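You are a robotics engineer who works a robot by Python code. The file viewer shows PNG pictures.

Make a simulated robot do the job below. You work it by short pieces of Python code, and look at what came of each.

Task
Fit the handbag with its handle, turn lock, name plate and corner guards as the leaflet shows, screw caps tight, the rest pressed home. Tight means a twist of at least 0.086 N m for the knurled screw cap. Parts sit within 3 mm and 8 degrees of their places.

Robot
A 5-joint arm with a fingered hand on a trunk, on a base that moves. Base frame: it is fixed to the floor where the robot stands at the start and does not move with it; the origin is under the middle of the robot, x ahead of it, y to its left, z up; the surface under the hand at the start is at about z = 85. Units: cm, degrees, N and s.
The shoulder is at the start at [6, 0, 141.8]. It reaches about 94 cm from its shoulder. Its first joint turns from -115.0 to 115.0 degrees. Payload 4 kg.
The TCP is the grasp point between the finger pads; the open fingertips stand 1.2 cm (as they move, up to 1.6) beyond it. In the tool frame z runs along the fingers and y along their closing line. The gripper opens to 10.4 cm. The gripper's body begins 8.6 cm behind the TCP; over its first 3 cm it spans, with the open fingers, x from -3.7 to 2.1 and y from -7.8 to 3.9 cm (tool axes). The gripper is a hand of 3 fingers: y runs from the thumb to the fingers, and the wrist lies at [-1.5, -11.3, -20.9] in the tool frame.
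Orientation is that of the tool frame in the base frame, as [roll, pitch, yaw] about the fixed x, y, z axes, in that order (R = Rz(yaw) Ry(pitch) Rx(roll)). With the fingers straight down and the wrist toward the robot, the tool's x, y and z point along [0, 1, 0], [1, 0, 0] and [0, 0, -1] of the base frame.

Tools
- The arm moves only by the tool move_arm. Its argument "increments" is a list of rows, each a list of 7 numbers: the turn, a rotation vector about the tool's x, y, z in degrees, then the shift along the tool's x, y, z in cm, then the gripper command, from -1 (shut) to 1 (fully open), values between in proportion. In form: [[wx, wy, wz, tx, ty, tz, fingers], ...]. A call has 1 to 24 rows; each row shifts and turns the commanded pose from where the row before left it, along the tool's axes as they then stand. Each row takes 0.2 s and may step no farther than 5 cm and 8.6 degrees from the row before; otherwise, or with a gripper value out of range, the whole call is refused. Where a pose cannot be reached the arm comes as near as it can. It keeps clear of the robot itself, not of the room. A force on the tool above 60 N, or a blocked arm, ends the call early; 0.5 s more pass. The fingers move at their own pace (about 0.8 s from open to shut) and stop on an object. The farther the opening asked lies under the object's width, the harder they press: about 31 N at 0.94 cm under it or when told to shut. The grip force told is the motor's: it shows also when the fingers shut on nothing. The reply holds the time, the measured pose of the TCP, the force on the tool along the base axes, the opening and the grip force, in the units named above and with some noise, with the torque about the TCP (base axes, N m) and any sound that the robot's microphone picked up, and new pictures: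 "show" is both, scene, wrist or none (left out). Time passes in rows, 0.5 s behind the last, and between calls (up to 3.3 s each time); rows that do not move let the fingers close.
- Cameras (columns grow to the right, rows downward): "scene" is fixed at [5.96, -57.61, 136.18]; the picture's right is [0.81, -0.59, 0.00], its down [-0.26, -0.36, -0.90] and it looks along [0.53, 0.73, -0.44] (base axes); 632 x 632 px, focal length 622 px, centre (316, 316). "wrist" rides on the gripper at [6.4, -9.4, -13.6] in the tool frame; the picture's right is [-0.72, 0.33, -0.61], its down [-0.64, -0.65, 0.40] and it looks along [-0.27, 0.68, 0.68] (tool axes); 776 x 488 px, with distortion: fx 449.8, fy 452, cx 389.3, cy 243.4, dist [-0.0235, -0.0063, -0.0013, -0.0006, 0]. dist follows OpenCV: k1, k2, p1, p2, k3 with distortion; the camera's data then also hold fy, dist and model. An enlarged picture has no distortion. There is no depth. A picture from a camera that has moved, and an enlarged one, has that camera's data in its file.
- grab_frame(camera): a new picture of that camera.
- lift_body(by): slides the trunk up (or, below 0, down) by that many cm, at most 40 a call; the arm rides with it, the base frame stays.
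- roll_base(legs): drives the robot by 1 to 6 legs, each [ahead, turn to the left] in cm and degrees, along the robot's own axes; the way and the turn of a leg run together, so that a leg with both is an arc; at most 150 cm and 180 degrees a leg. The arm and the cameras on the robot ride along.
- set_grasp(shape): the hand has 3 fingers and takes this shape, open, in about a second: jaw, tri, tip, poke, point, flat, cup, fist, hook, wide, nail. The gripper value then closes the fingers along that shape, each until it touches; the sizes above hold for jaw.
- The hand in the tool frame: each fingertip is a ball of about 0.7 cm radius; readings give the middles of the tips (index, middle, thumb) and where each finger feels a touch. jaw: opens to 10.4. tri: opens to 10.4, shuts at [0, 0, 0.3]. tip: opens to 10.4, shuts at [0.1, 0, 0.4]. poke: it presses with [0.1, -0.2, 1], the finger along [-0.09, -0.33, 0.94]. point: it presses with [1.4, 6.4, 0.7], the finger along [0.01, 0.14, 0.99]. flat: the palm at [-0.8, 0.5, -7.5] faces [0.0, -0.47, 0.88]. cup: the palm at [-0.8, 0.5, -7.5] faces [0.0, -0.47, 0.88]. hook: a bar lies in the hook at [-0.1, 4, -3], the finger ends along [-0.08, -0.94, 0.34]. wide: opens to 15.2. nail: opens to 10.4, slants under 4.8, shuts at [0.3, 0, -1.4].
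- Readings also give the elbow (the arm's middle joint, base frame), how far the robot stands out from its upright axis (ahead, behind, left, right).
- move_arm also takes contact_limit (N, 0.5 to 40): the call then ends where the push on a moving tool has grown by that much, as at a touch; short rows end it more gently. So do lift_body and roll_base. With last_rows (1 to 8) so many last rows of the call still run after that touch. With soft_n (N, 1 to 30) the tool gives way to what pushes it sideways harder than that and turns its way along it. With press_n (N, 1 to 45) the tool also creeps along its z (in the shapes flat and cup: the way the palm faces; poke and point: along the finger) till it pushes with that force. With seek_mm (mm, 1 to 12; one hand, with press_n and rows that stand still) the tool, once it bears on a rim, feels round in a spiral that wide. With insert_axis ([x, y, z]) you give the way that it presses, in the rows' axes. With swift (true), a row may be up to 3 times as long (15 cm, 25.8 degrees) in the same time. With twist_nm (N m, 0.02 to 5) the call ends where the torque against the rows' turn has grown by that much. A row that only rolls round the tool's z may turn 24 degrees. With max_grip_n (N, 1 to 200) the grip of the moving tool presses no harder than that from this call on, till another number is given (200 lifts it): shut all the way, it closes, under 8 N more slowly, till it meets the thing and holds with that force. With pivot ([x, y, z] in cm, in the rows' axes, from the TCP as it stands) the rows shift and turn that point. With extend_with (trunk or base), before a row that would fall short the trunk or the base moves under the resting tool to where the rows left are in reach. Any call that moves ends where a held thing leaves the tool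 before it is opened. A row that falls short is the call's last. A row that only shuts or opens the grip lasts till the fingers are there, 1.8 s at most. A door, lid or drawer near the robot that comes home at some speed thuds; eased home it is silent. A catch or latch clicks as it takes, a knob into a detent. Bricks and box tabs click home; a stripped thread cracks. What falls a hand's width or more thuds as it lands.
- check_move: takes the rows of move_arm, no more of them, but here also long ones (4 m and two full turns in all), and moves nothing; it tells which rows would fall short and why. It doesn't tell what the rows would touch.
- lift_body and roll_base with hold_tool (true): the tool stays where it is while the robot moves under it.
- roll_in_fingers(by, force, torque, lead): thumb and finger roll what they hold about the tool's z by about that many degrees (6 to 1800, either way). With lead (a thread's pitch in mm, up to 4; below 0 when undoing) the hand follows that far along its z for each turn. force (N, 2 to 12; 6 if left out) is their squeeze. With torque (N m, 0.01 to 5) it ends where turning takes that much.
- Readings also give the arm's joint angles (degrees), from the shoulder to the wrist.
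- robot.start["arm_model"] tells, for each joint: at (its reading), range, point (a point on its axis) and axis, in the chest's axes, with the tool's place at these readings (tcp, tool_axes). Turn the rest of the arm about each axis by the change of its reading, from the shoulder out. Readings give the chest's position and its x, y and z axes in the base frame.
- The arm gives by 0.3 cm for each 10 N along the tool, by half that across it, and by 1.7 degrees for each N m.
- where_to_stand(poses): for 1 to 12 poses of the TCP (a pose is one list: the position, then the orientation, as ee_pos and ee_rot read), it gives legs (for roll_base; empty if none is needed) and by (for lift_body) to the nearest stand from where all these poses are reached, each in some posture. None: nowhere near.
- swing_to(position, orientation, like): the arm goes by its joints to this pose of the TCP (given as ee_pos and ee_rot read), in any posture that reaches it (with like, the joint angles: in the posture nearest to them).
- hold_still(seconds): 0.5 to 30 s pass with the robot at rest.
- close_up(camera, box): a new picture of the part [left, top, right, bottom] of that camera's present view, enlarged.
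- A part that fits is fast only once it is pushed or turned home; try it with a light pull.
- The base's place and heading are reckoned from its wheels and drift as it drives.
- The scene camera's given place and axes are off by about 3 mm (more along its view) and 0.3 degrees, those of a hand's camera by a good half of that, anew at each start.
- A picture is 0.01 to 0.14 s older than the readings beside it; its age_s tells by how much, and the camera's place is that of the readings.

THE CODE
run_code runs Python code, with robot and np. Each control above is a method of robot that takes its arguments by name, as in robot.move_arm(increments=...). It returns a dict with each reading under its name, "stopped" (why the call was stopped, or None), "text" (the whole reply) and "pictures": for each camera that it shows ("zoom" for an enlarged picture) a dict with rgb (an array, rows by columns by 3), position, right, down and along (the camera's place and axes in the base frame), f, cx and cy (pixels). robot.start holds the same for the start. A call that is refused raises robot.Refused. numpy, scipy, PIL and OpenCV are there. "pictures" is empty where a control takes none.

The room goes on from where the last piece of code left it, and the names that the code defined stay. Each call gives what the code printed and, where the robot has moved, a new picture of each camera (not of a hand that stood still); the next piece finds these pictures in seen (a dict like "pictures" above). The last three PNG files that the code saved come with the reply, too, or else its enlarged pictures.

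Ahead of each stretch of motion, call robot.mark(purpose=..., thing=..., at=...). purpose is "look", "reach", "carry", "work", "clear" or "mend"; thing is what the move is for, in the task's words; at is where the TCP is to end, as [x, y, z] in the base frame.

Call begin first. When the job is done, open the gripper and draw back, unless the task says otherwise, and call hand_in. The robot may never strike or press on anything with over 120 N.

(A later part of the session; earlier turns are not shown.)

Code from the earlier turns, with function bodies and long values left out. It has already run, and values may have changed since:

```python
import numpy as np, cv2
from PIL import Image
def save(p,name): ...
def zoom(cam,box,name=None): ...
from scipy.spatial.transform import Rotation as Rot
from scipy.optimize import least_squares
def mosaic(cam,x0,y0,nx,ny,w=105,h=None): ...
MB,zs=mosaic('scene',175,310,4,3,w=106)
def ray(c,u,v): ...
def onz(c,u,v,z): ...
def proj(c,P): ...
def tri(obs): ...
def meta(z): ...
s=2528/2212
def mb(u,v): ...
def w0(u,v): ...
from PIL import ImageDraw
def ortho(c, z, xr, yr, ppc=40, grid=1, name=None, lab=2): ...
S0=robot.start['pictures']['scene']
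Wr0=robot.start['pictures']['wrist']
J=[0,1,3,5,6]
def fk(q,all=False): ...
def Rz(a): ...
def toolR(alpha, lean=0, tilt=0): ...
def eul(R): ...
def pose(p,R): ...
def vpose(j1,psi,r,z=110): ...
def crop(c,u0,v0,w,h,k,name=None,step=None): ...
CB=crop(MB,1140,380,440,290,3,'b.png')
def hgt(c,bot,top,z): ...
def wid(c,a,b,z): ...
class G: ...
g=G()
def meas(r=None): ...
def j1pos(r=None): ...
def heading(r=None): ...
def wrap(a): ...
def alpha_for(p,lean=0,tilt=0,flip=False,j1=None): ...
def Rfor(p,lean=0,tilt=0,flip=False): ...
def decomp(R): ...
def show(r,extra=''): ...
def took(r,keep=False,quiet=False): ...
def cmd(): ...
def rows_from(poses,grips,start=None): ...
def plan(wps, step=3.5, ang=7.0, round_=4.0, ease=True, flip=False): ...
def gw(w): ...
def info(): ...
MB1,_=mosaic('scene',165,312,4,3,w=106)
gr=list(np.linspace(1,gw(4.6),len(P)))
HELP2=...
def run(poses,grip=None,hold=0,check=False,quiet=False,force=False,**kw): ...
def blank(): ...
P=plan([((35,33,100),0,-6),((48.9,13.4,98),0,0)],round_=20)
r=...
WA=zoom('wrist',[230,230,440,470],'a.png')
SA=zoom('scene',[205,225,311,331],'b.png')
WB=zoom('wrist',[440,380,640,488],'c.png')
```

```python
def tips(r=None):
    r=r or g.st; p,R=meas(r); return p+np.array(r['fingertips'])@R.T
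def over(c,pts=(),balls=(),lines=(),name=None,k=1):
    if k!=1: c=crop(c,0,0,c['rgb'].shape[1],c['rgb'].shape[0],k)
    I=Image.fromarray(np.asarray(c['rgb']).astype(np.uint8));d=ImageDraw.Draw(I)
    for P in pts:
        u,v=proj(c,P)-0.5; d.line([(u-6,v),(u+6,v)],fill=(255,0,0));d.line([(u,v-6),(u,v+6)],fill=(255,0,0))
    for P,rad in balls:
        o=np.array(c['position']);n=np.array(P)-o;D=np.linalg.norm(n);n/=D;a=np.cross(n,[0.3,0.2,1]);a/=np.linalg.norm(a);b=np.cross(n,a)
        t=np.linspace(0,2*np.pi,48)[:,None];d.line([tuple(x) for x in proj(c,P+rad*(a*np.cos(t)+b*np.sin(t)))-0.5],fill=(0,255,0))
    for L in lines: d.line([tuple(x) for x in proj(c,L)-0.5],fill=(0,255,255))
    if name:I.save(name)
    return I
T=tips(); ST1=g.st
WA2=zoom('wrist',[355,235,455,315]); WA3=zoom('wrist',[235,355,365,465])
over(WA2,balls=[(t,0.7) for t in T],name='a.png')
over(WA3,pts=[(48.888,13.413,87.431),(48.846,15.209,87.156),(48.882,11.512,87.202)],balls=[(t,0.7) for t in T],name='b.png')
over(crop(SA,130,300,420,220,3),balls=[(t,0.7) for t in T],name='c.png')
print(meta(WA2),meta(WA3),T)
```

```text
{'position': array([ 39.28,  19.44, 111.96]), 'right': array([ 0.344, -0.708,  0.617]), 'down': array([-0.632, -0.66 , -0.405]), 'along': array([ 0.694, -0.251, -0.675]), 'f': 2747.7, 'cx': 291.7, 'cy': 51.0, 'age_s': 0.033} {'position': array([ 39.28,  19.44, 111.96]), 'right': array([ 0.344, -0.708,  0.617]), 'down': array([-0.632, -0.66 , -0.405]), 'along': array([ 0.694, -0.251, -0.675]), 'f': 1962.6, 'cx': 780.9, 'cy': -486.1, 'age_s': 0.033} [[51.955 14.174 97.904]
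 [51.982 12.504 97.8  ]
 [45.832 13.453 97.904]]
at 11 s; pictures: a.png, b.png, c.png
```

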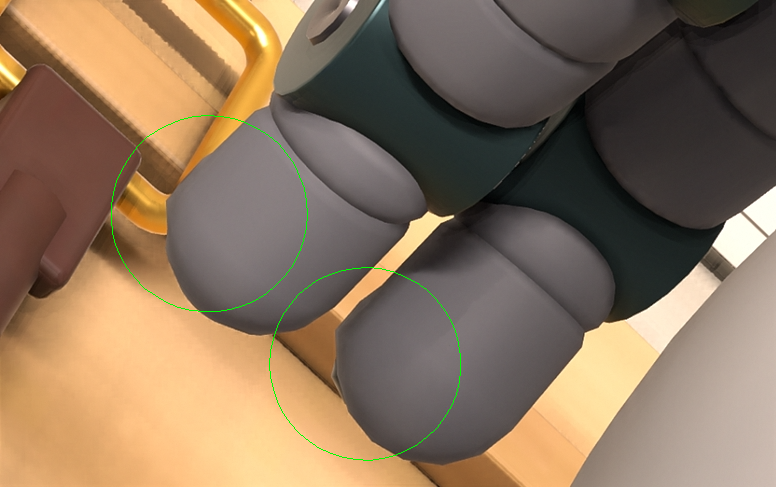

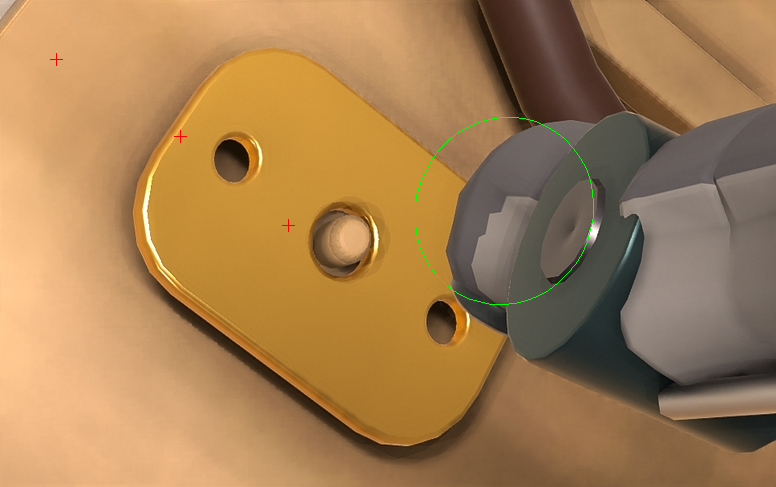

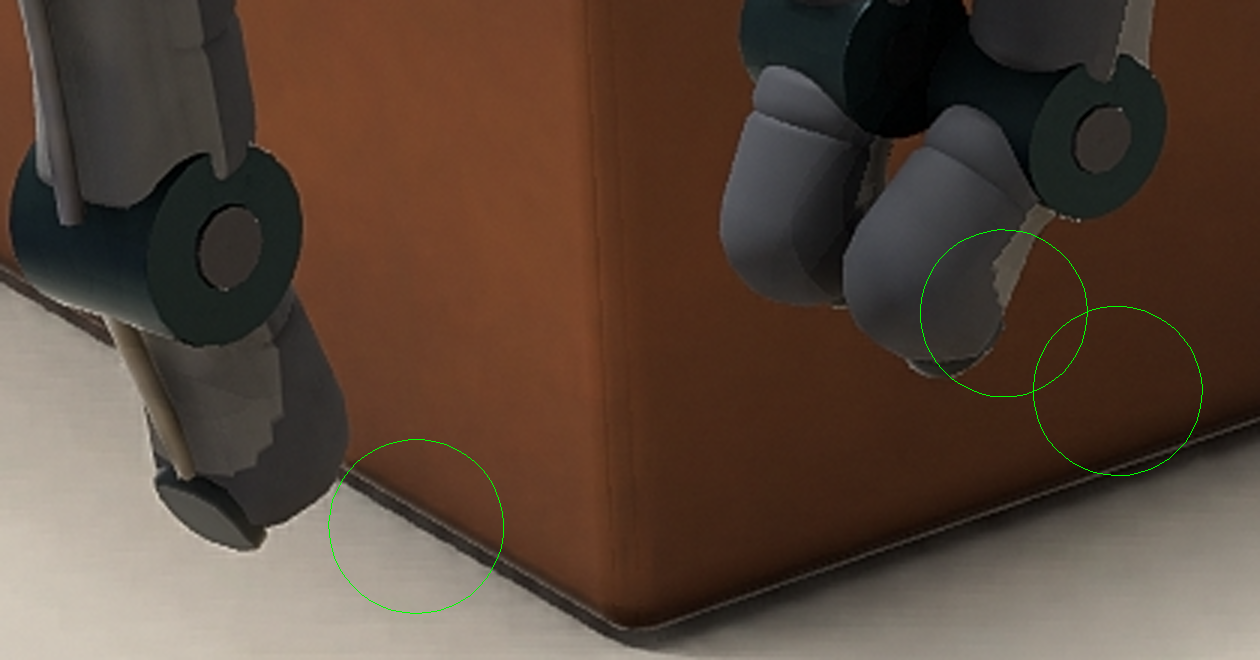

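```python
def camR(c):
    M=np.array([c['right'],c['down'],c['along']],float).T; return Rot.from_matrix(M).as_matrix()
for r,c in [(robot.start,Wr0),(ST1,WA)]:
    p,R=meas(r); print(R.T@(c['position']-p), Rot.from_matrix(R.T@camR(c)).as_rotvec(degrees=True))
print(seen.keys(), meta(seen['wrist']))
for l in g.log:
    q=np.array(l['joint angles'])[J]; t,R=fk(q); A=np.array(l['chest axes']).T
    p,Rm=meas(l); print(np.array(l['chest position'])+A@t-p, Rot.from_matrix((A@R).T@Rm).as_rotvec(degrees=True), l['chest axes'])
WC=zoom('wrist',[0,0,310,120],'a.png')
WD=zoom('wrist',[255,180,455,340],'b.png')
```

```text
[  6.47   -9.435 -13.696] [-38.764  47.975 134.364]
[  6.149  -9.389 -13.761] [-38.765  47.898 134.357]
dict_keys(['scene', 'wrist']) {'position': array([ 39.28,  19.44, 111.96]), 'right': array([ 0.344, -0.708,  0.617]), 'down': array([-0.632, -0.66 , -0.405]), 'along': array([ 0.694, -0.251, -0.675]), 'f': 449.8, 'cx': 389.3, 'cy': 243.4, 'fy': 452.0, 'dist': array([-0.024, -0.006, -0.001, -0.001,  0.   ]), 'model': 'radial', 'age_s': 0.033}
[0.025 0.055 0.14 ] [-0.004 -0.012  0.038] [[0.0119, 0.9999, 0.0007], [-0.9999, 0.0119, -0.0001], [-0.0001, -0.0007, 1.0]]
[ 0.067 -0.002  0.203] [-0.019 -0.034  0.106] [[0.0118, 0.9999, -0.0001], [-0.9999, 0.0118, -0.0001], [-0.0001, 0.0001, 1.0]]
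[ 0.242 -0.156  0.239] [ 0.082 -0.082 -0.022] [[0.0119, 0.9999, 0.0001], [-0.9999, 0.0119, 0.0001], [0.0001, -0.0001, 1.0]]
at 11 s; pictures: a.png, b.png
```

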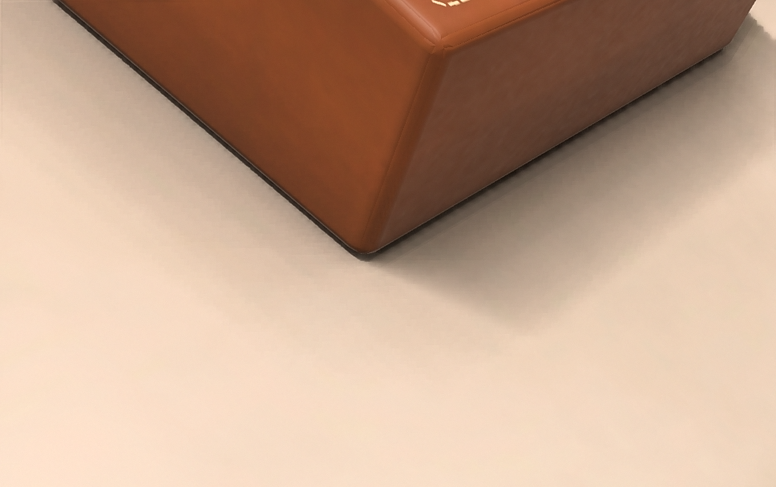

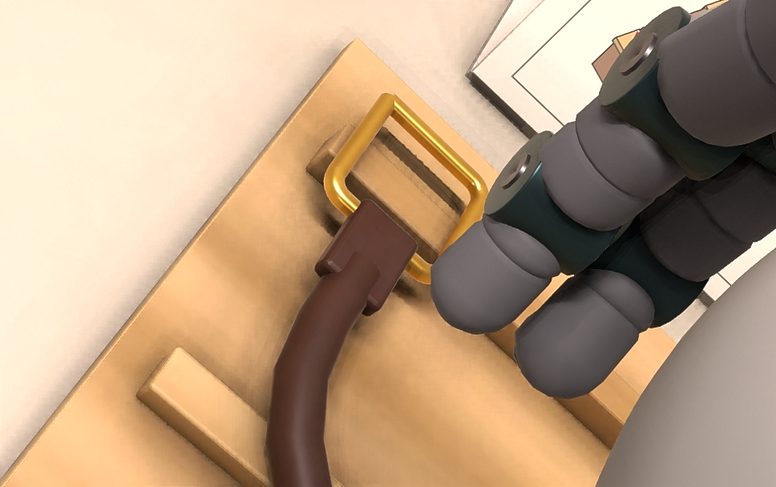

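```python
CD=crop(MB,460,70,620,330,2,'a.png')
CE=crop(MB,80,310,480,290,3,'b.png')
```

```text
at 11 s; pictures: a.png, b.png
```

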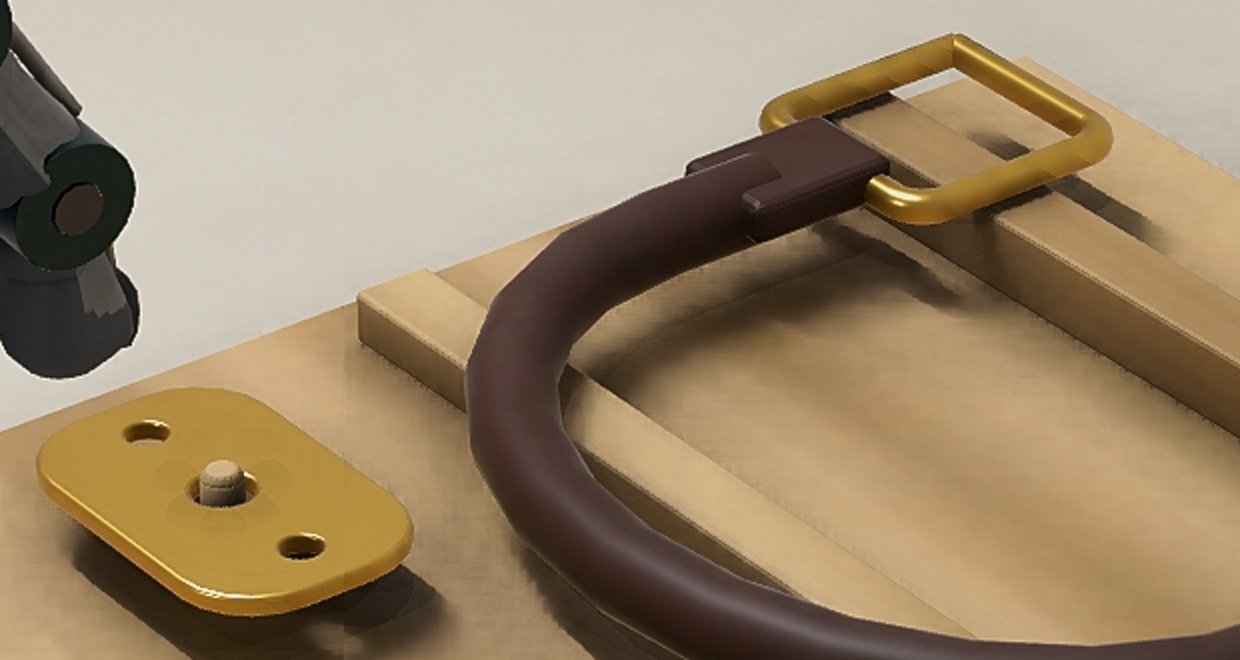

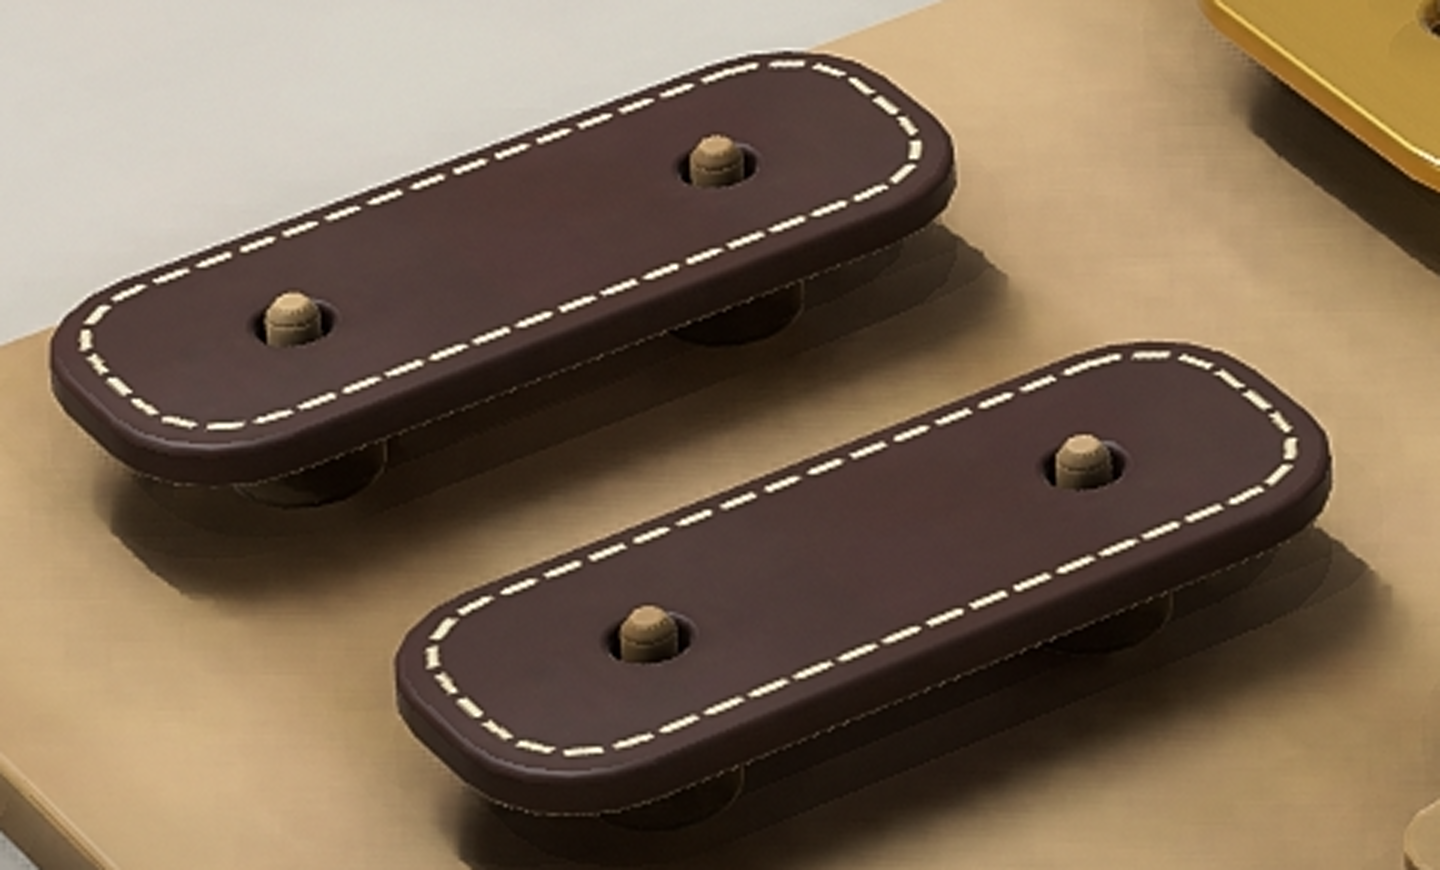

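```python
HELP3=r'''
C0=np.array([6.4,-9.4,-13.6]); RC0=Rot.from_rotvec([-38.765,47.94,134.36],degrees=True).as_matrix()
def toolpose(c):
    R=camR(c)@RC0.T; return np.array(c['position'],float)-R@C0,R
class Cal: pass
cal=Cal(); cal.ds=np.zeros(6); cal.dw=np.zeros(6); cal.stand={0:np.zeros(3)}; cal.piv={0:np.zeros(3)}; cal.L={}; cal.obs=[]; cal.tobs=[]; cal.k=0; cal.prior={}; cal.views={}
def o2w(k,s=None):
    s=cal.stand[k] if s is None else s; R=Rz(s[2]); c=cal.piv[k]*[1,1,0]
    return R,c-R@c+np.array([s[0],s[1],0])
def isscene(c): return np.linalg.norm(np.array(c['position'])-S0['position'])<0.05
def true(c,k=None,ds=None,dw=None,s=None,odo=False):
    ds=cal.ds if ds is None else ds; dw=cal.dw if dw is None else dw
    z=dict(c); k=c.get('k',cal.k) if k is None else k
    if isscene(c):
        pos=np.array(c['position'])+ds[:3]; M=Rot.from_rotvec(ds[3:],degrees=True).as_matrix()@camR(c)
        if odo:
            A,t=o2w(k,s); pos=A.T@(pos-t); M=A.T@M
    else:
        p,R=toolpose(c); pos=p+R@(C0+dw[:3]); M=R@Rot.from_rotvec(dw[3:],degrees=True).as_matrix()@RC0
        if not odo:
            A,t=o2w(k,s); pos=A@pos+t; M=A@M
    z['position']=pos; z['right'],z['down'],z['along']=M.T; return z
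def W2O(P,k=None):
    A,t=o2w(cal.k if k is None else k); return (np.array(P,float)-t)@A
def O2W(P,k=None):
    A,t=o2w(cal.k if k is None else k); return np.array(P,float)@A.T+t
def see(c,k=None,sig=0.02,**pts):
    m=meta(c); m['k']=c.get('k',cal.k) if k is None else k
    for n,uv in pts.items(): cal.obs.append((m,n,uv,sig))
def seetip(c,w,pt,uv,k=None,sig=0.06):
    m=meta(c); m['k']=c.get('k',cal.k) if k is None else k
    cal.tobs.append((m,toolpose(w),np.array(pt,float),uv,sig))
def camray(c,uv):
    x=(uv[0]-c['cx'])/c['f']; y=(uv[1]-c['cy'])/c.get('fy',c['f'])
    if c.get('dist') is not None and np.any(c.get('dist')):
        x,y=cv2.undistortPoints(np.array([[[x,y]]],float),np.eye(3),np.array(c['dist'],float))[0,0]
    return np.array([x,y])
def solve(verbose=True,only=None):
    names=sorted({o[1] for o in cal.obs}); ks=[k for k in cal.stand if k]
    for n in names:
        if n not in cal.L:
            ob=[(true(o[0]),*o[2]) for o in cal.obs if o[1]==n]
            cal.L[n]=np.array(cal.prior[n][0],float) if n in cal.prior else tri(ob)[0]
    if only is not None: ks=[only]
    obs=[o for o in cal.obs if only is None or o[0]['k']==only]; tobs=[o for o in cal.tobs if only is None or o[0]['k']==only]
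    xy=[camray(o[0],o[2]) for o in obs]; txy=[camray(o[0],o[3]) for o in tobs]
    def unpack(x):
        if only is not None: return cal.ds,cal.dw,{**cal.stand,only:x},cal.L
        st={0:np.zeros(3)}; st.update({k:x[12+3*i:15+3*i] for i,k in enumerate(ks)}); b=12+3*len(ks)
        return x[:6],x[6:12],st,{n:x[b+3*i:b+3*i+3] for i,n in enumerate(names)}
    def f(x,parts=False):
        ds,dw,st,L=unpack(x); out=[]; cache={}
        def cam(m):
            key=(tuple(m['position']),tuple(m['along']),m['k'])
            if key not in cache:
                z=true(m,ds=ds,dw=dw,s=st[m['k']]); cache[key]=(z['position'],np.array([z['right'],z['down'],z['along']]))
            return cache[key]
        for (m,n,uv,sg),q in zip(obs,xy):
            o,M=cam(m); P=M@(L[n]-o); out.append((P[:2]-q*P[2])/sg)
        for (m,(p,R),pt,uv,sg),q in zip(tobs,txy):
            o,M=cam(m); A,t=o2w(m['k'],st[m['k']]); P=M@(A@(p+R@pt)+t-o); out.append((P[:2]-q*P[2])/sg)
        if parts: return out
        if only is None:
            out+=[ds/[.3,.3,.3,.3,.3,.3],dw/[.2,.2,.2,.2,.2,.2]]
            out+=[(L[n]-v[0])/v[1] for n,v in cal.prior.items() if n in L]
        for k in ks:
            A,t=o2w(k,st[k]); A0,t0=o2w(k-1,st[k-1]); c=cal.piv[k]
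            out.append(np.r_[((A@c+t)-(A0@c+t0))[:2]/1.0,(st[k][2]-st[k-1][2])/2.0])
        return np.concatenate(out)
    x0=cal.stand[only] if only is not None else np.concatenate([cal.ds,cal.dw]+[cal.stand[k] for k in ks]+[cal.L[n] for n in names])
    sol=least_squares(f,x0,loss='soft_l1',f_scale=2.0)
    ds,dw,st,L=unpack(sol.x); cal.ds,cal.dw,cal.stand=ds,dw,st; cal.L.update(L)
    if verbose:
        rs=f(sol.x,True); lab=[(o[1],o[0]['k'],'S' if isscene(o[0]) else 'W',o[3]) for o in obs]+[('tip',o[0]['k'],'S' if isscene(o[0]) else 'W',o[4]) for o in tobs]
        print('rms cm %.3f'%np.sqrt(np.mean([np.sum((r*l[3])**2) for r,l in zip(rs,lab)])),'worst',[(l[:3],np.round(r*l[3],2).tolist()) for r,l in sorted(zip(rs,lab),key=lambda a:-np.linalg.norm(a[0]))[:4]])
        if only is None:
            sd=np.sqrt(np.diag(np.linalg.pinv(sol.jac.T@sol.jac))); print('scene',ds,'+-',sd[:6],'\nwrist',dw,'+-',sd[6:12])
        print('stand',cal.k,cal.stand[cal.k])
def newstand():
    A,t=o2w(cal.k); c=np.array(g.st['chest position'],float)*[1,1,0]; k=cal.k+1
    cal.piv[k]=c; cal.stand[k]=np.r_[(A@c+t-c)[:2],cal.stand[cal.k][2]]; cal.k=k
def zoom(cam,box,name=None):
    z=dict(robot.close_up(camera=cam,box=[float(b) for b in box])['pictures']['zoom']); z['k']=cal.k
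    if name: save(z,name)
    return z
def wcam():
    c=dict(robot.grab_frame(camera='wrist')['pictures']['wrist']); c['k']=cal.k; return c
def here(): return toolpose(g.cam)
def took(r,keep=False,quiet=False):
    g.st=r; g.cam=wcam(); l={k:v for k,v in r.items() if k!='pictures'}; l['cam']=meta(g.cam); g.log.append(l)
    if not keep or r['stopped']: g.cmd=None
    if not quiet: show(r)
    return r
def cmd(): return g.cmd if g.cmd is not None else here()
def show(r,extra=''):
    p,R=here(); al,le,ti=decomp(R)
    print('t %.1f odo %s W %s azW %.1f lean %.1f tilt %.1f F %s M %s w %.2f gf %.1f'%(r['time_s'],np.round(p,2),np.round(O2W(p),2),al+cal.stand[cal.k][2],le,ti,r['force'],r['moment'],r['gripper_width'],r['grasp_force']),'STOP: %s'%r['stopped'] if r['stopped'] else '',extra)
    skip=('time_s','ee_pos','ee_rot','force:','moment','gripper_width','grasp_force','shape','fingertips','joint angles','elbow','trunk travel','robot x','stands out','chest','joints allow')
    for l in r['text'].split('\n'):
        if l.strip() and not l.startswith(skip): print('   ',l)
def tipsW():
    p,R=here(); return O2W(p+np.array(g.st['fingertips'])@R.T)
'''
exec(HELP3); open('help3.py','w').write(HELP3)
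g.cam=wcam(); newstand(); cal.stand[1]=np.array([0,0,2.5])
for z in (WA,WA2,WA3,WB,WC,WD,SA): z['k']=1
def sw(n,u,v,sig=0.02): c,a,b=w0(u,v); see(c,k=0,sig=sig,**{n:(a,b)})
def sm(n,u,v,sig=0.04): see(MB,k=0,sig=sig,**{n:(u*s,v*s)})
see(CE,k=0,tabA_n=(292,300),tabA_f=(716,143),tabB_n=(649,614),tabB_f=(1083,442))
see(CD,k=0,lp_c=(222,468),lp_h1=(147,431),lp_h2=(301,546),rail_b2=(360,341),rail_t3=(427,268),board_fl=(1024,57))
see(CB,k=0,gcap2=(1050,450),p_knob=(411,540),sig=0.03)
for n,a in dict(p1=(670,391),p2=(503,497),p3=(866,538),gcap1=(684,517),rail_b=(936,465),gcap3=(1577,521),p_far=(1575,535),board_fr=(1827,651),leaf=(979,120)).items(): sm(n,*a)
for n,a in dict(tabA_n=(263,533),tabA_f=(456,401),tabB_n=(699,807),tabB_f=(823,656),lp_c=(753,330),lp_h1=(655,277),lp_h2=(839,408),p1=(1164,622),p2=(1155,880),p3=(1515,883),gcap1=(1322,870),rail_b=(1373,714),rail_b2=(640,187),rail_t3=(685,145),board_fl=(834,40)).items(): sw(n,*a,sig=0.03)
see(WA3,lp_c=(351,237),lp_h1=(238,157),lp_h2=(448,320))
see(WD,board_fl=(356,39),rail_b2=(137,397),rail_t3=(179,347),leaf=(467,76),sig=0.03)
see(WB,gcap2=(397,251),gcap3=(568,252),p_far=(625,331),p_knob=(363,475),board_fr=(677,329),sig=0.04)
ft=ST1['fingertips']
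seetip(WA2,WA,ft[0],(267,236));seetip(WA2,WA,ft[1],(437,363));seetip(WA3,WA,ft[2],(547,222),sig=0.1)
SAc=crop(SA,130,300,420,220,3)
seetip(SAc,WA,ft[0],(798,228),sig=.08);seetip(SAc,WA,ft[1],(922,285),sig=.08);seetip(SAc,WA,ft[2],(262,447),sig=.08)
solve()
for n,P in cal.L.items(): print(n,P)
print(O2W(here()[0]))
blank()
```

```text
rms cm 0.046 worst [(('tip', 1, 'W'), [-0.1, 0.11]), (('tip', 1, 'S'), [0.17, -0.07]), (('tip', 1, 'S'), [-0.1, -0.1]), (('tip', 1, 'S'), [0.1, 0.06])]
scene [-0.237 -0.087  0.093 -0.001  0.096  0.045] +- [0.222 0.273 0.241 0.143 0.168 0.143] 
wrist [-0.008  0.137  0.234  0.089  0.064  0.013] +- [0.07  0.078 0.108 0.152 0.135 0.158]
stand 1 [-0.333  0.451  2.291]
board_fl [65.722 18.604 86.041]
board_fr [ 66.619 -20.282  86.085]
gcap1 [45.996  0.285 86.984]
gcap2 [60.669 -7.718 87.188]
gcap3 [ 64.571 -13.796  87.193]
leaf [68.69  15.342 85.267]
lp_c [48.503 13.316 87.529]
lp_h1 [48.477 15.093 87.263]
lp_h2 [48.551 11.479 87.257]
p1 [48.742  4.835 87.538]
p2 [42.28   3.241 87.493]
p3 [48.966 -3.668 87.365]
p_far [ 63.065 -14.929  88.046]
p_knob [54.921 -6.617 88.061]
rail_b [53.844 -0.578 85.981]
rail_b2 [53.232 17.323 86.01 ]
rail_t3 [54.374 17.372 86.756]
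tabA_f [41.98  14.824 87.525]
tabA_n [37.989 14.725 87.503]
tabB_f [42.134  9.032 87.526]
tabB_n [38.156  8.946 87.486]
[48.205 15.65  98.428]
at 11 s; pictures: blank.png
```

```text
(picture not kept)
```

```python
r=took(robot.lift_body(by=-22,hold_tool=True)); info()
LP=(cal.L['lp_h1']+cal.L['lp_h2'])/2; print(LP)
g.cmd=None
P=plan([(W2O(LP+[0,0,6]),0,0),(W2O(LP+[0,0,2.6]),0,0)],step=2.5)
r=run(P,grip=gw(4.8))
def look(Pw,cam='wrist',half=3.5,name=None):
    c=true(g.cam) if cam=='wrist' else true(S0)
    u,v=proj(c,Pw); D=np.dot(np.array(Pw)-c['position'],c['along']); h=half*c['f']/D
    H,Wd=(488,776) if cam=='wrist' else (632,632); hw=h*Wd/H
    u=np.clip(u,hw,Wd-hw); v=np.clip(v,h,H-h)
    return zoom(cam,[u-hw,v-h,u+hw,v+h],name)
Za=look(LP+[0,0,1],'wrist',4); Zb=look(LP+[0,0,1],'scene',7)
pts=[cal.L[n] for n in ('lp_c','lp_h1','lp_h2')]
over(true(Za),pts=pts,balls=[(t,.7) for t in tipsW()],name='a.png'); Zb=crop(Zb,0,100,632,400,2); over(true(Zb),pts=pts,balls=[(t,.7) for t in tipsW()],name='b.png'); print(g.st['fingertips'])
```

```text
t 14.5 odo [48.83 13.36 98.33] W [48.11 15.75 98.33] azW 3.9 lean -0.2 tilt -0.3 F [-1.0, -0.4, 0.5] M [0.01, 0.01, 0.03] w 4.54 gf 0.0  
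    fingertips [[0.58, 3.06, 0.38], [-1.09, 3.04, 0.49], [0.03, -3.08, 0.35]]
    joint angles [87.9, 25.0, 0.0, 127.6, 0.0, -10.0, -0.2]
    elbow [17.87, 11.21, 149.07]
    trunk travel left (down, up) [-71.1, 27.9]
    robot x, y, heading [0.34, 4.58, 89.5]
    stands out [28.6, 28.6, 32.6, 55.3]
    chest position [0.11, 4.69, 119.86]
    heading 89.32 J1 [  0.181  10.689 119.86 ]
[48.514 13.286 87.26 ]
t 16.1 odo [49.12 10.83 89.87] W [48.5  13.23 89.87] azW 0.5 lean 0.1 tilt -0.1 F [0.2, 0.3, 0.3] M [0.02, 0.0, 0.0] w 4.69 gf 0.0  
[[0.58, 3.06, 0.38], [-1.11, 3.06, 0.38], [-0.01, -3.25, 0.28]]
at 16 s; pictures: scene, wrist, a.png, b.png
```

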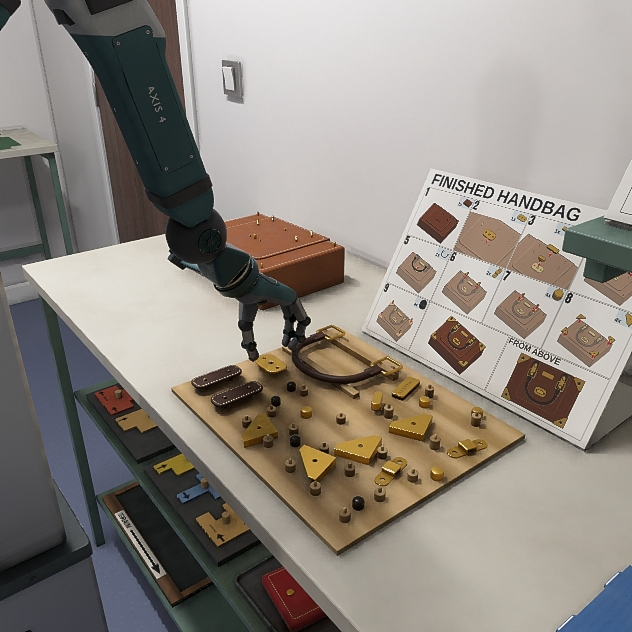

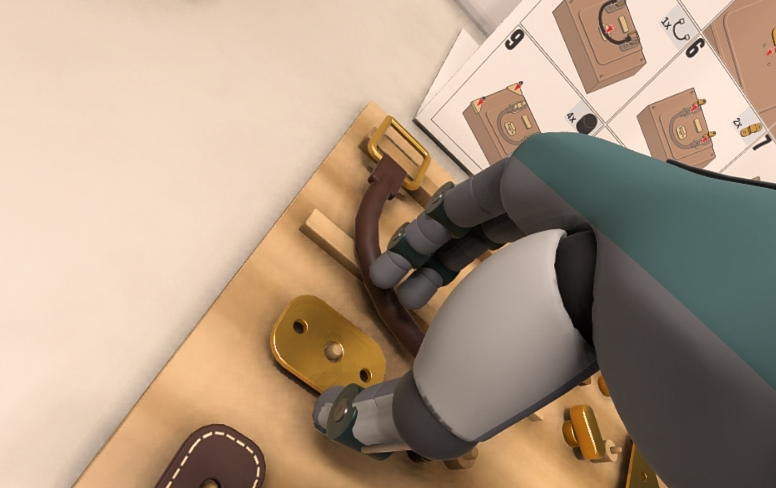

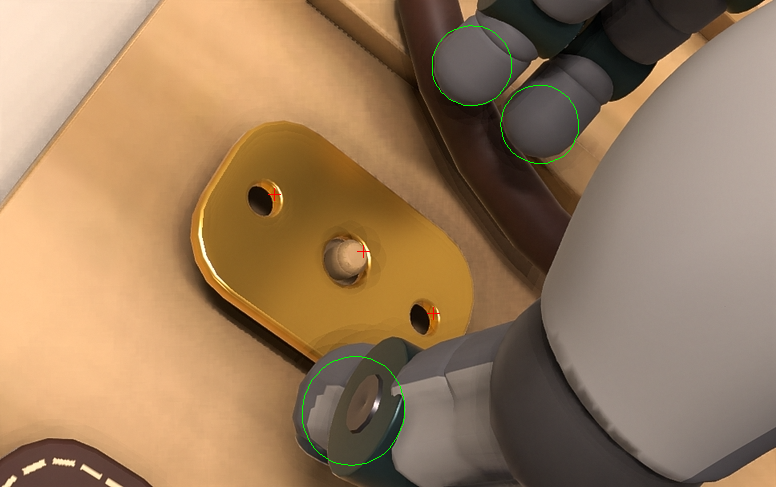

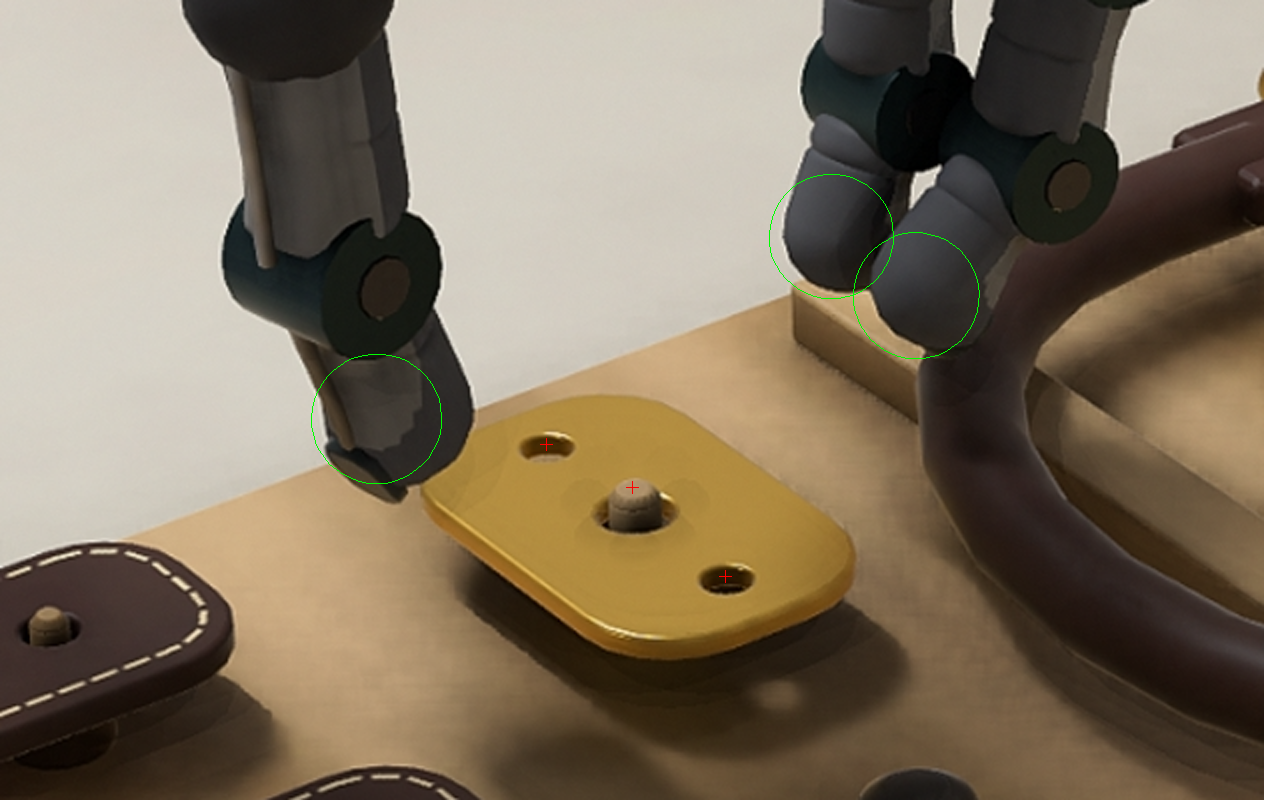

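```python
see(Za,lp_c=(350,256),lp_h1=(266,198),lp_h2=(425,317))
Ze=zoom('wrist',[280,85,450,275],'a.png')
Zf=zoom('wrist',[140,400,280,488],'b.png')
Zg=zoom('wrist',[520,370,680,488],'c.png')
print(meta(g.cam), g.st['ee_pos'])
```

```text
{'position': array([ 39.9 ,  17.5 , 103.46]), 'right': array([ 0.303, -0.73 ,  0.612]), 'down': array([-0.671, -0.62 , -0.407]), 'along': array([ 0.676, -0.287, -0.678]), 'f': 449.8, 'cx': 389.3, 'cy': 243.4, 'fy': 452.0, 'dist': array([-0.024, -0.006, -0.001, -0.001,  0.   ]), 'model': 'radial', 'age_s': 0.026, 'k': 1} [49.43, 10.95, 89.82]
at 16 s; pictures: a.png, b.png, c.png
```

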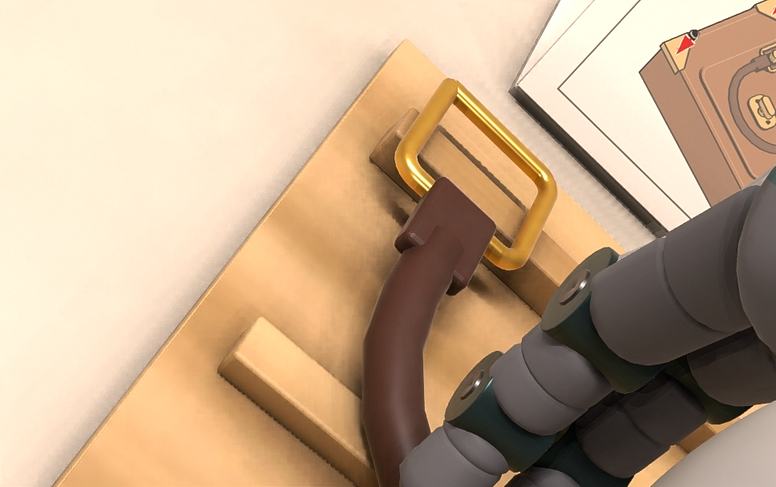

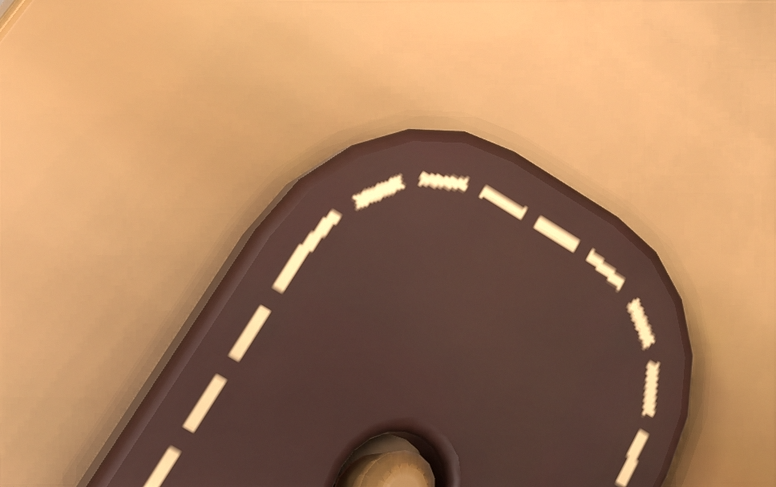

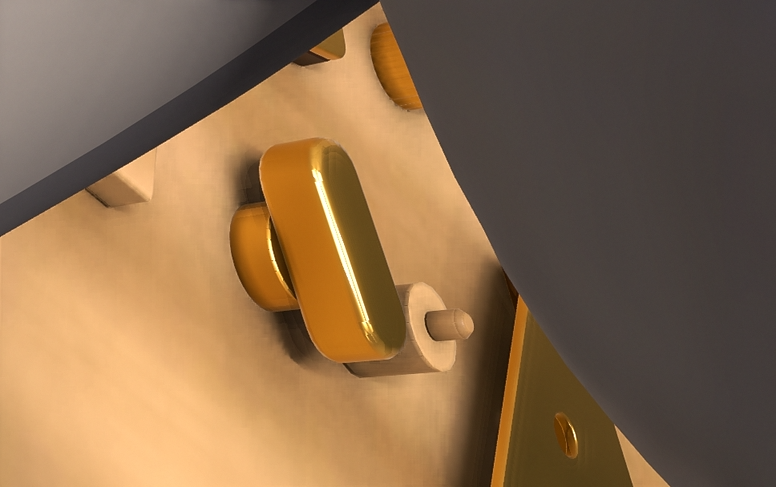

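```python
see(Ze,board_fl=(405,38),rail_b2=(218,371),rail_t3=(261,317),leaf=(511,95),sig=0.03)
see(Zg,p_knob=(471,325),rail_b=(108,208),sig=0.03)
ft=g.st['fingertips']; wc=g.cam
seetip(Za,wc,ft[0],(472,66));seetip(Za,wc,ft[1],(540,122));seetip(Za,wc,ft[2],(349,398),sig=.1)
seetip(Zb,wc,ft[0],(846,232),sig=.08);seetip(Zb,wc,ft[1],(932,290),sig=.08);seetip(Zb,wc,ft[2],(412,422),sig=.1)
solve()
for n in ('lp_c','lp_h1','lp_h2','rail_b','rail_b2','board_fl','board_fr','tabA_n','tabB_f'): print(n,cal.L[n])
print(O2W(here()[0]))
pts=[cal.L[n] for n in ('lp_c','lp_h1','lp_h2')]
over(true(Za),pts=pts,balls=[(t,.7) for t in tipsW()],name='a.png')
```

```text
rms cm 0.059 worst [(('tip', 1, 'S'), [0.26, -0.1]), (('lp_c', 1, 'W'), [0.06, -0.01]), (('tip', 1, 'S'), [0.2, 0.02]), (('tip', 1, 'W'), [-0.11, 0.1])]
scene [-0.207 -0.272 -0.055  0.376  0.452 -0.003] +- [0.208 0.261 0.212 0.132 0.157 0.136] 
wrist [-0.143  0.197 -0.107  0.726  0.803  0.038] +- [0.05  0.068 0.056 0.106 0.079 0.149]
stand 1 [-0.227  0.27   2.661]
lp_c [48.381 13.569 87.472]
lp_h1 [48.357 15.346 87.229]
lp_h2 [48.44  11.723 87.196]
rail_b [53.628 -0.342 85.792]
rail_b2 [53.148 17.646 85.921]
board_fl [65.761 19.033 85.807]
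board_fr [ 66.707 -19.975  85.517]
tabA_n [37.814 14.919 87.572]
tabB_f [41.954  9.205 87.538]
[48.556 13.368 89.868]
at 16 s; pictures: a.png
```

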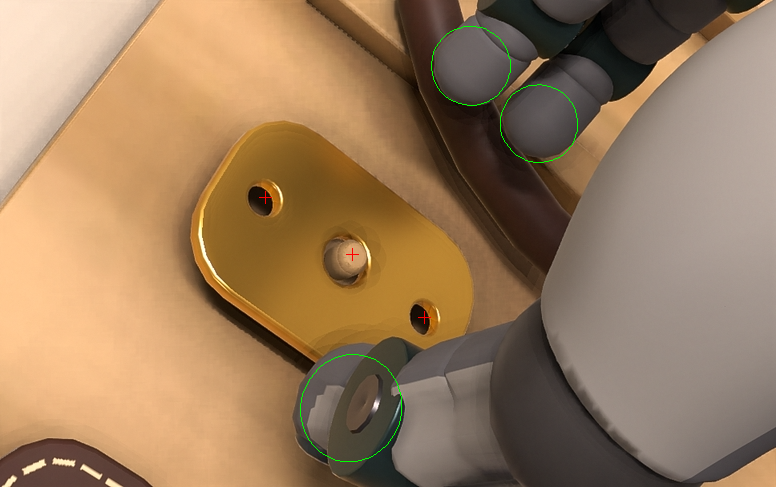

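```python
HELP4=r'''
cal.vw={}; cal.level=[]; cal.dist=[]
def vkey(c): return tuple(np.round(np.r_[c['position'],c['along']],4))
def toolW(c,k=None,s=None,v=None):
    k=c.get('k',cal.k) if k is None else k
    p,R=toolpose(c); A,t=o2w(k,s); v=cal.vw.get(vkey(c),np.zeros(6)) if v is None else v
    return A@p+t+v[:3],Rot.from_rotvec(v[3:],degrees=True).as_matrix()@A@R
def true(c,k=None,ds=None,dw=None,s=None,v=None):
    ds=cal.ds if ds is None else ds; dw=cal.dw if dw is None else dw; z=dict(c)
    if isscene(c):
        pos=np.array(c['position'])+ds[:3]; M=Rot.from_rotvec(ds[3:],degrees=True).as_matrix()@camR(c)
    else:
        p,R=toolW(c,k,s,v); pos=p+R@(C0+dw[:3]); M=R@Rot.from_rotvec(dw[3:],degrees=True).as_matrix()@RC0
    z['position']=pos; z['right'],z['down'],z['along']=M.T; return z
def intool(c):
    z=dict(c); z['position']=C0+cal.dw[:3]; z['right'],z['down'],z['along']=(Rot.from_rotvec(cal.dw[3:],degrees=True).as_matrix()@RC0).T; return z
def seetip(c,w,pt,uv,k=None,sig=0.06):
    m=meta(c); m['k']=c.get('k',cal.k) if k is None else k; w=meta(w); w['k']=m['k']
    cal.tobs.append((m,w,np.array(pt,float),uv,sig))
def solve(verbose=True,only=None,vs=(.08,.08)):
    from scipy.sparse import lil_matrix
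    names=sorted({o[1] for o in cal.obs})
    for n in names:
        if n not in cal.L:
            cal.L[n]=np.array(cal.prior[n][0],float) if n in cal.prior else tri([(true(o[0]),*o[2]) for o in cal.obs if o[1]==n])[0]
    obs=[o for o in cal.obs if only is None or o[0]['k']==only]; tobs=[o for o in cal.tobs if only is None or o[0]['k']==only]
    V={}
    if only is None:
        V['ds']=cal.ds; V['dw']=cal.dw
        for n in names: V['L',n]=cal.L[n]
    for k in cal.stand:
        if k and (only is None or k==only): V['s',k]=cal.stand[k]
    for c in [o[0] for o in obs if not isscene(o[0])]+[o[1] for o in tobs]: V['v',vkey(c)]=cal.vw.get(vkey(c),np.zeros(6))
    idx={};b=0
    for k,v in V.items(): idx[k]=slice(b,b+len(v)); b+=len(v)
    x0=np.concatenate(list(V.values()))
    def get(x,k):
        if k in idx: return x[idx[k]]
        return cal.ds if k=='ds' else cal.dw if k=='dw' else cal.L[k[1]] if k[0]=='L' else cal.stand[k[1]] if k[0]=='s' else np.zeros(6)
    xy=[camray(o[0],o[2]) for o in obs]; txy=[camray(o[0],o[3]) for o in tobs]
    info_={}
    def ck(m):
        if id(m) not in info_: sc=isscene(m); info_[id(m)]=('S',) if sc else (vkey(m),m['k'])
        return info_[id(m)]
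    def dep(m): k=ck(m); return ['ds'] if k==('S',) else ['dw',('s',k[1]),('v',k[0])]
    def f(x,parts=False):
        out=[];deps=[];cache={}
        def cam(m):
            k=ck(m)
            if k not in cache:
                z=true(m,ds=get(x,'ds')) if k==('S',) else true(m,dw=get(x,'dw'),s=get(x,('s',k[1])),v=get(x,('v',k[0])))
                cache[k]=(z['position'],np.array([z['right'],z['down'],z['along']]))
            return cache[k]
        for (m,n,uv,sg),q in zip(obs,xy):
            o,M=cam(m); P=M@(get(x,('L',n))-o); out.append((P[:2]-q*P[2])/sg); deps.append(dep(m)+[('L',n)])
        for (m,w,pt,uv,sg),q in zip(tobs,txy):
            o,M=cam(m); k=ck(w)
            if ('T',k) not in cache: cache['T',k]=toolW(w,s=get(x,('s',k[1])),v=get(x,('v',k[0])))
            p,R=cache['T',k]; P=M@(p+R@pt-o); out.append((P[:2]-q*P[2])/sg); deps.append(dep(m)+dep(w))
        if parts==1: return out
        if only is None:
            out+=[get(x,'ds')/.3,get(x,'dw')/.2]; deps+=[['ds'],['dw']]
            for n,v in cal.prior.items():
                if n in names: out.append((get(x,('L',n))-v[0])/v[1]); deps.append([('L',n)])
            for grp in cal.level:
                grp=[n for n in grp if n in names]
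                for a,b_ in zip(grp,grp[1:]): out.append(np.array([(get(x,('L',a))[2]-get(x,('L',b_))[2])/.02])); deps.append([('L',a),('L',b_)])
            for a,b_,dv in cal.dist:
                if a in names and b_ in names: out.append((get(x,('L',a))-get(x,('L',b_)))[:2]/.01); deps.append([('L',a),('L',b_)])
        for k in V:
            if k[0]=='v': out.append(get(x,k)/np.repeat(vs,3)); deps.append([k])
            if k[0]=='s':
                j=k[1]; s1,s0=get(x,k),get(x,('s',j-1)); A,t=o2w(j,s1); A0,t0=o2w(j-1,s0); c=cal.piv[j]
                out.append(np.r_[((A@c+t)-(A0@c+t0))[:2]/1.0,(s1[2]-s0[2])/2.0]); deps.append([k,('s',j-1)])
        if parts==2: return out,deps
        return np.concatenate(out)
    out,deps=f(x0,2); Sp=np.zeros((sum(map(len,out)),len(x0)),bool); r0=0
    for o,d in zip(out,deps):
        for k in d:
            if k in idx: Sp[r0:r0+len(o),idx[k]]=True
        r0+=len(o)
    from scipy.optimize._numdiff import approx_derivative,group_columns
    grp_=group_columns(Sp); x=x0.copy()
    for it in range(12):
        r_=f(x); Jm=approx_derivative(f,x,method='2-point',abs_step=1e-5,f0=r_,sparsity=(Sp,grp_)).toarray()
        w=(1+(r_/2.5)**2)**-.25; H=(Jm*w[:,None]).T@(Jm*w[:,None])+1e-4*np.eye(len(x)); dx=-np.linalg.solve(H,Jm.T@(w*w*r_)); x+=dx
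        if np.abs(dx).max()<2e-3: break
    for k in V:
        v=x[idx[k]].copy()
        if k=='ds': cal.ds=v
        elif k=='dw': cal.dw=v
        elif k[0]=='L': cal.L[k[1]]=v
        elif k[0]=='s': cal.stand[k[1]]=v
        else: cal.vw[k[1]]=v
    if verbose:
        rs=f(x,1); lab=[(o[1],o[0]['k'],'S' if isscene(o[0]) else 'W',o[3]) for o in obs]+[('tip',o[0]['k'],'S' if isscene(o[0]) else 'W',o[4]) for o in tobs]
        print('rms cm %.3f'%np.sqrt(np.mean([np.sum((r*l[3])**2) for r,l in zip(rs,lab)])),'worst',[(l[:3],np.round(r*l[3],2).tolist()) for r,l in sorted(zip(rs,lab),key=lambda a:-np.linalg.norm(a[0]))[:3]])
        if only is None:
            sd=np.sqrt(np.diag(np.linalg.inv(H))); print('scene',cal.ds,'\nwrist',cal.dw,'+-',sd[6:12])
        print('stand',cal.k,cal.stand[cal.k],'view',cal.vw.get(vkey(g.cam)))
def nowW(): return toolW(g.cam)
def tipsW():
    p,R=nowW(); return p+np.array(g.st['fingertips'])@R.T
def aim(Pw):
    # odometry target for a world point, with the present view's own small error taken out
    return W2O(np.array(Pw,float)-cal.vw.get(vkey(g.cam),np.zeros(6))[:3])
'''
exec(HELP4); open('help4.py','w').write(HELP4)
wl=[WA]*6+[wc]*6
cal.tobs=[(m,dict(meta(w),k=1),pt,uv,sg) for (m,_,pt,uv,sg),w in zip(cal.tobs,wl)]
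cal.level=[['board_fl','board_fr','rail_b','rail_b2'],['tabA_n','tabA_f','tabB_n','tabB_f'],['gcap1','gcap2','gcap3'],['p_far','p_knob'],['lp_h1','lp_h2']]
solve()
print(cal.vw)
for n,P in cal.L.items(): print(n,P)
print(nowW()[0],decomp(nowW()[1]))
over(true(Zb),pts=[cal.L[n] for n in ('lp_c','lp_h1','lp_h2')],balls=[(t,.7) for t in tipsW()],name='b.png')
```

```text
rms cm 0.053 worst [(('tip', 1, 'S'), [0.19, -0.08]), (('tip', 1, 'W'), [-0.11, 0.09]), (('lp_c', 1, 'W'), [0.04, -0.01])]
scene [-0.298 -0.055  0.165 -0.006  0.163 -0.03 ] 
wrist [-0.052  0.124  0.154  0.224  0.201 -0.034] +- [0.054 0.059 0.081 0.121 0.102 0.143]
stand 1 [-0.166  0.337  2.436] view [ 0.063 -0.049 -0.003 -0.018 -0.012  0.04 ]
{(np.float64(19.49), np.float64(8.66), np.float64(103.49), np.float64(0.9274), np.float64(-0.238), np.float64(-0.2884)): array([ 0.021,  0.002,  0.034, -0.002,  0.076,  0.019]), (np.float64(39.28), np.float64(19.44), np.float64(111.96), np.float64(0.6943), np.float64(-0.2506), np.float64(-0.6746)): array([-0.064,  0.051, -0.043,  0.039, -0.039, -0.041]), (np.float64(39.9), np.float64(17.5), np.float64(103.46), np.float64(0.6765), np.float64(-0.2875), np.float64(-0.678)): array([ 0.063, -0.049, -0.003, -0.018, -0.012,  0.04 ])}
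board_fl [65.85  18.747 85.913]
board_fr [ 66.761 -20.201  85.918]
gcap1 [45.943  0.304 87.015]
gcap2 [60.778 -7.627 87.031]
gcap3 [ 64.698 -13.711  87.034]
leaf [68.801 15.446 85.146]
lp_c [48.536 13.394 87.466]
lp_h1 [48.516 15.157 87.215]
lp_h2 [48.596 11.548 87.21 ]
p1 [48.747  4.868 87.503]
p2 [42.262  3.257 87.485]
p3 [48.96  -3.643 87.331]
p_far [ 63.173 -14.837  87.935]
p_knob [55.008 -6.53  87.945]
rail_b [53.793 -0.542 85.925]
rail_b2 [53.297 17.417 85.931]
rail_t3 [54.432 17.465 86.679]
tabA_f [41.995 14.882 87.493]
tabA_n [37.988 14.77  87.491]
tabB_f [42.137  9.068 87.501]
tabB_n [38.135  8.961 87.495]
[48.713 13.195 89.864] (np.float64(0.705231988441718), np.float64(0.06426870091440945), np.float64(-0.11471528711503595))
at 16 s; pictures: b.png
```

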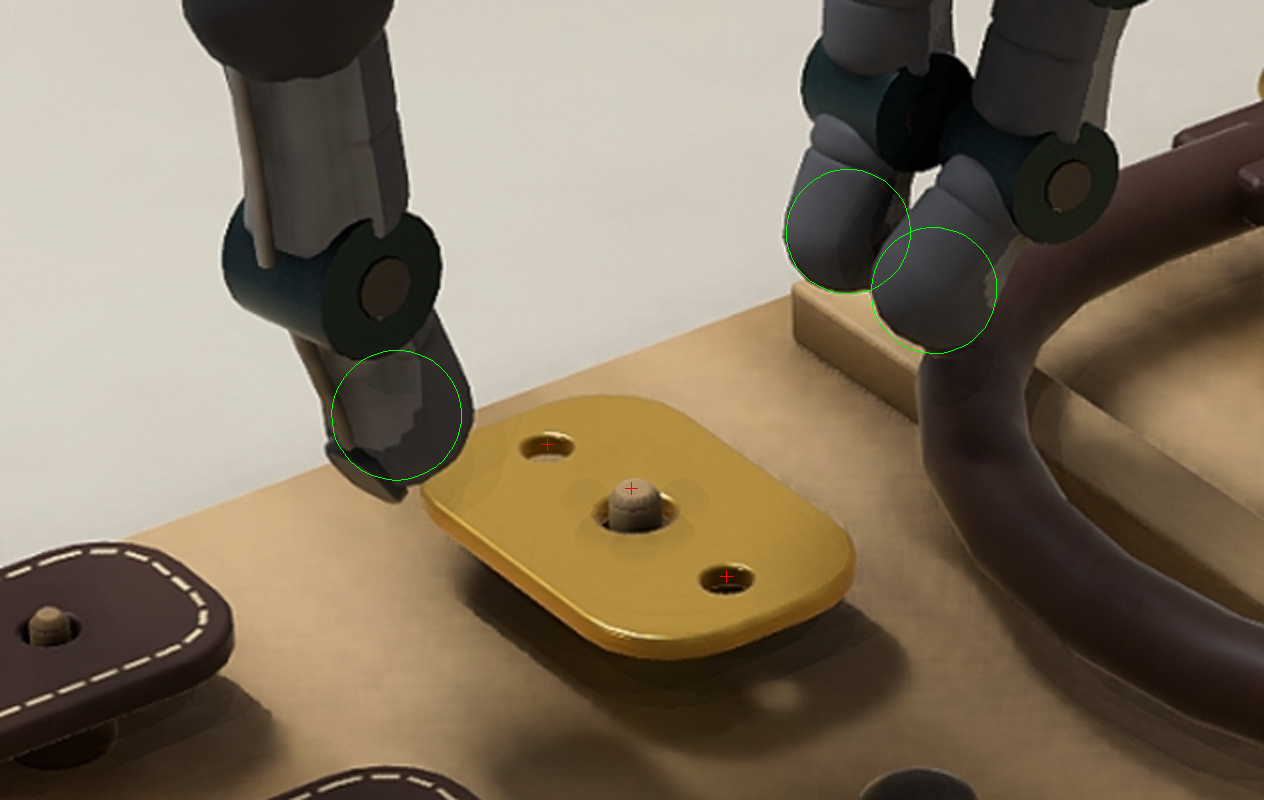

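```python
Zh=zoom('wrist',[260,180,460,400])
A1=ortho(true(MB1,k=0),87.35,(45,57),(7,19),ppc=60,grid=1,lab=1)
A2=ortho(true(WA),87.35,(45,57),(7,19),ppc=60,grid=1,lab=1)
Image.fromarray(np.hstack([np.array(A1),np.array(A2)])).save('a.png')
```

```text
at 16 s; pictures: a.png
```

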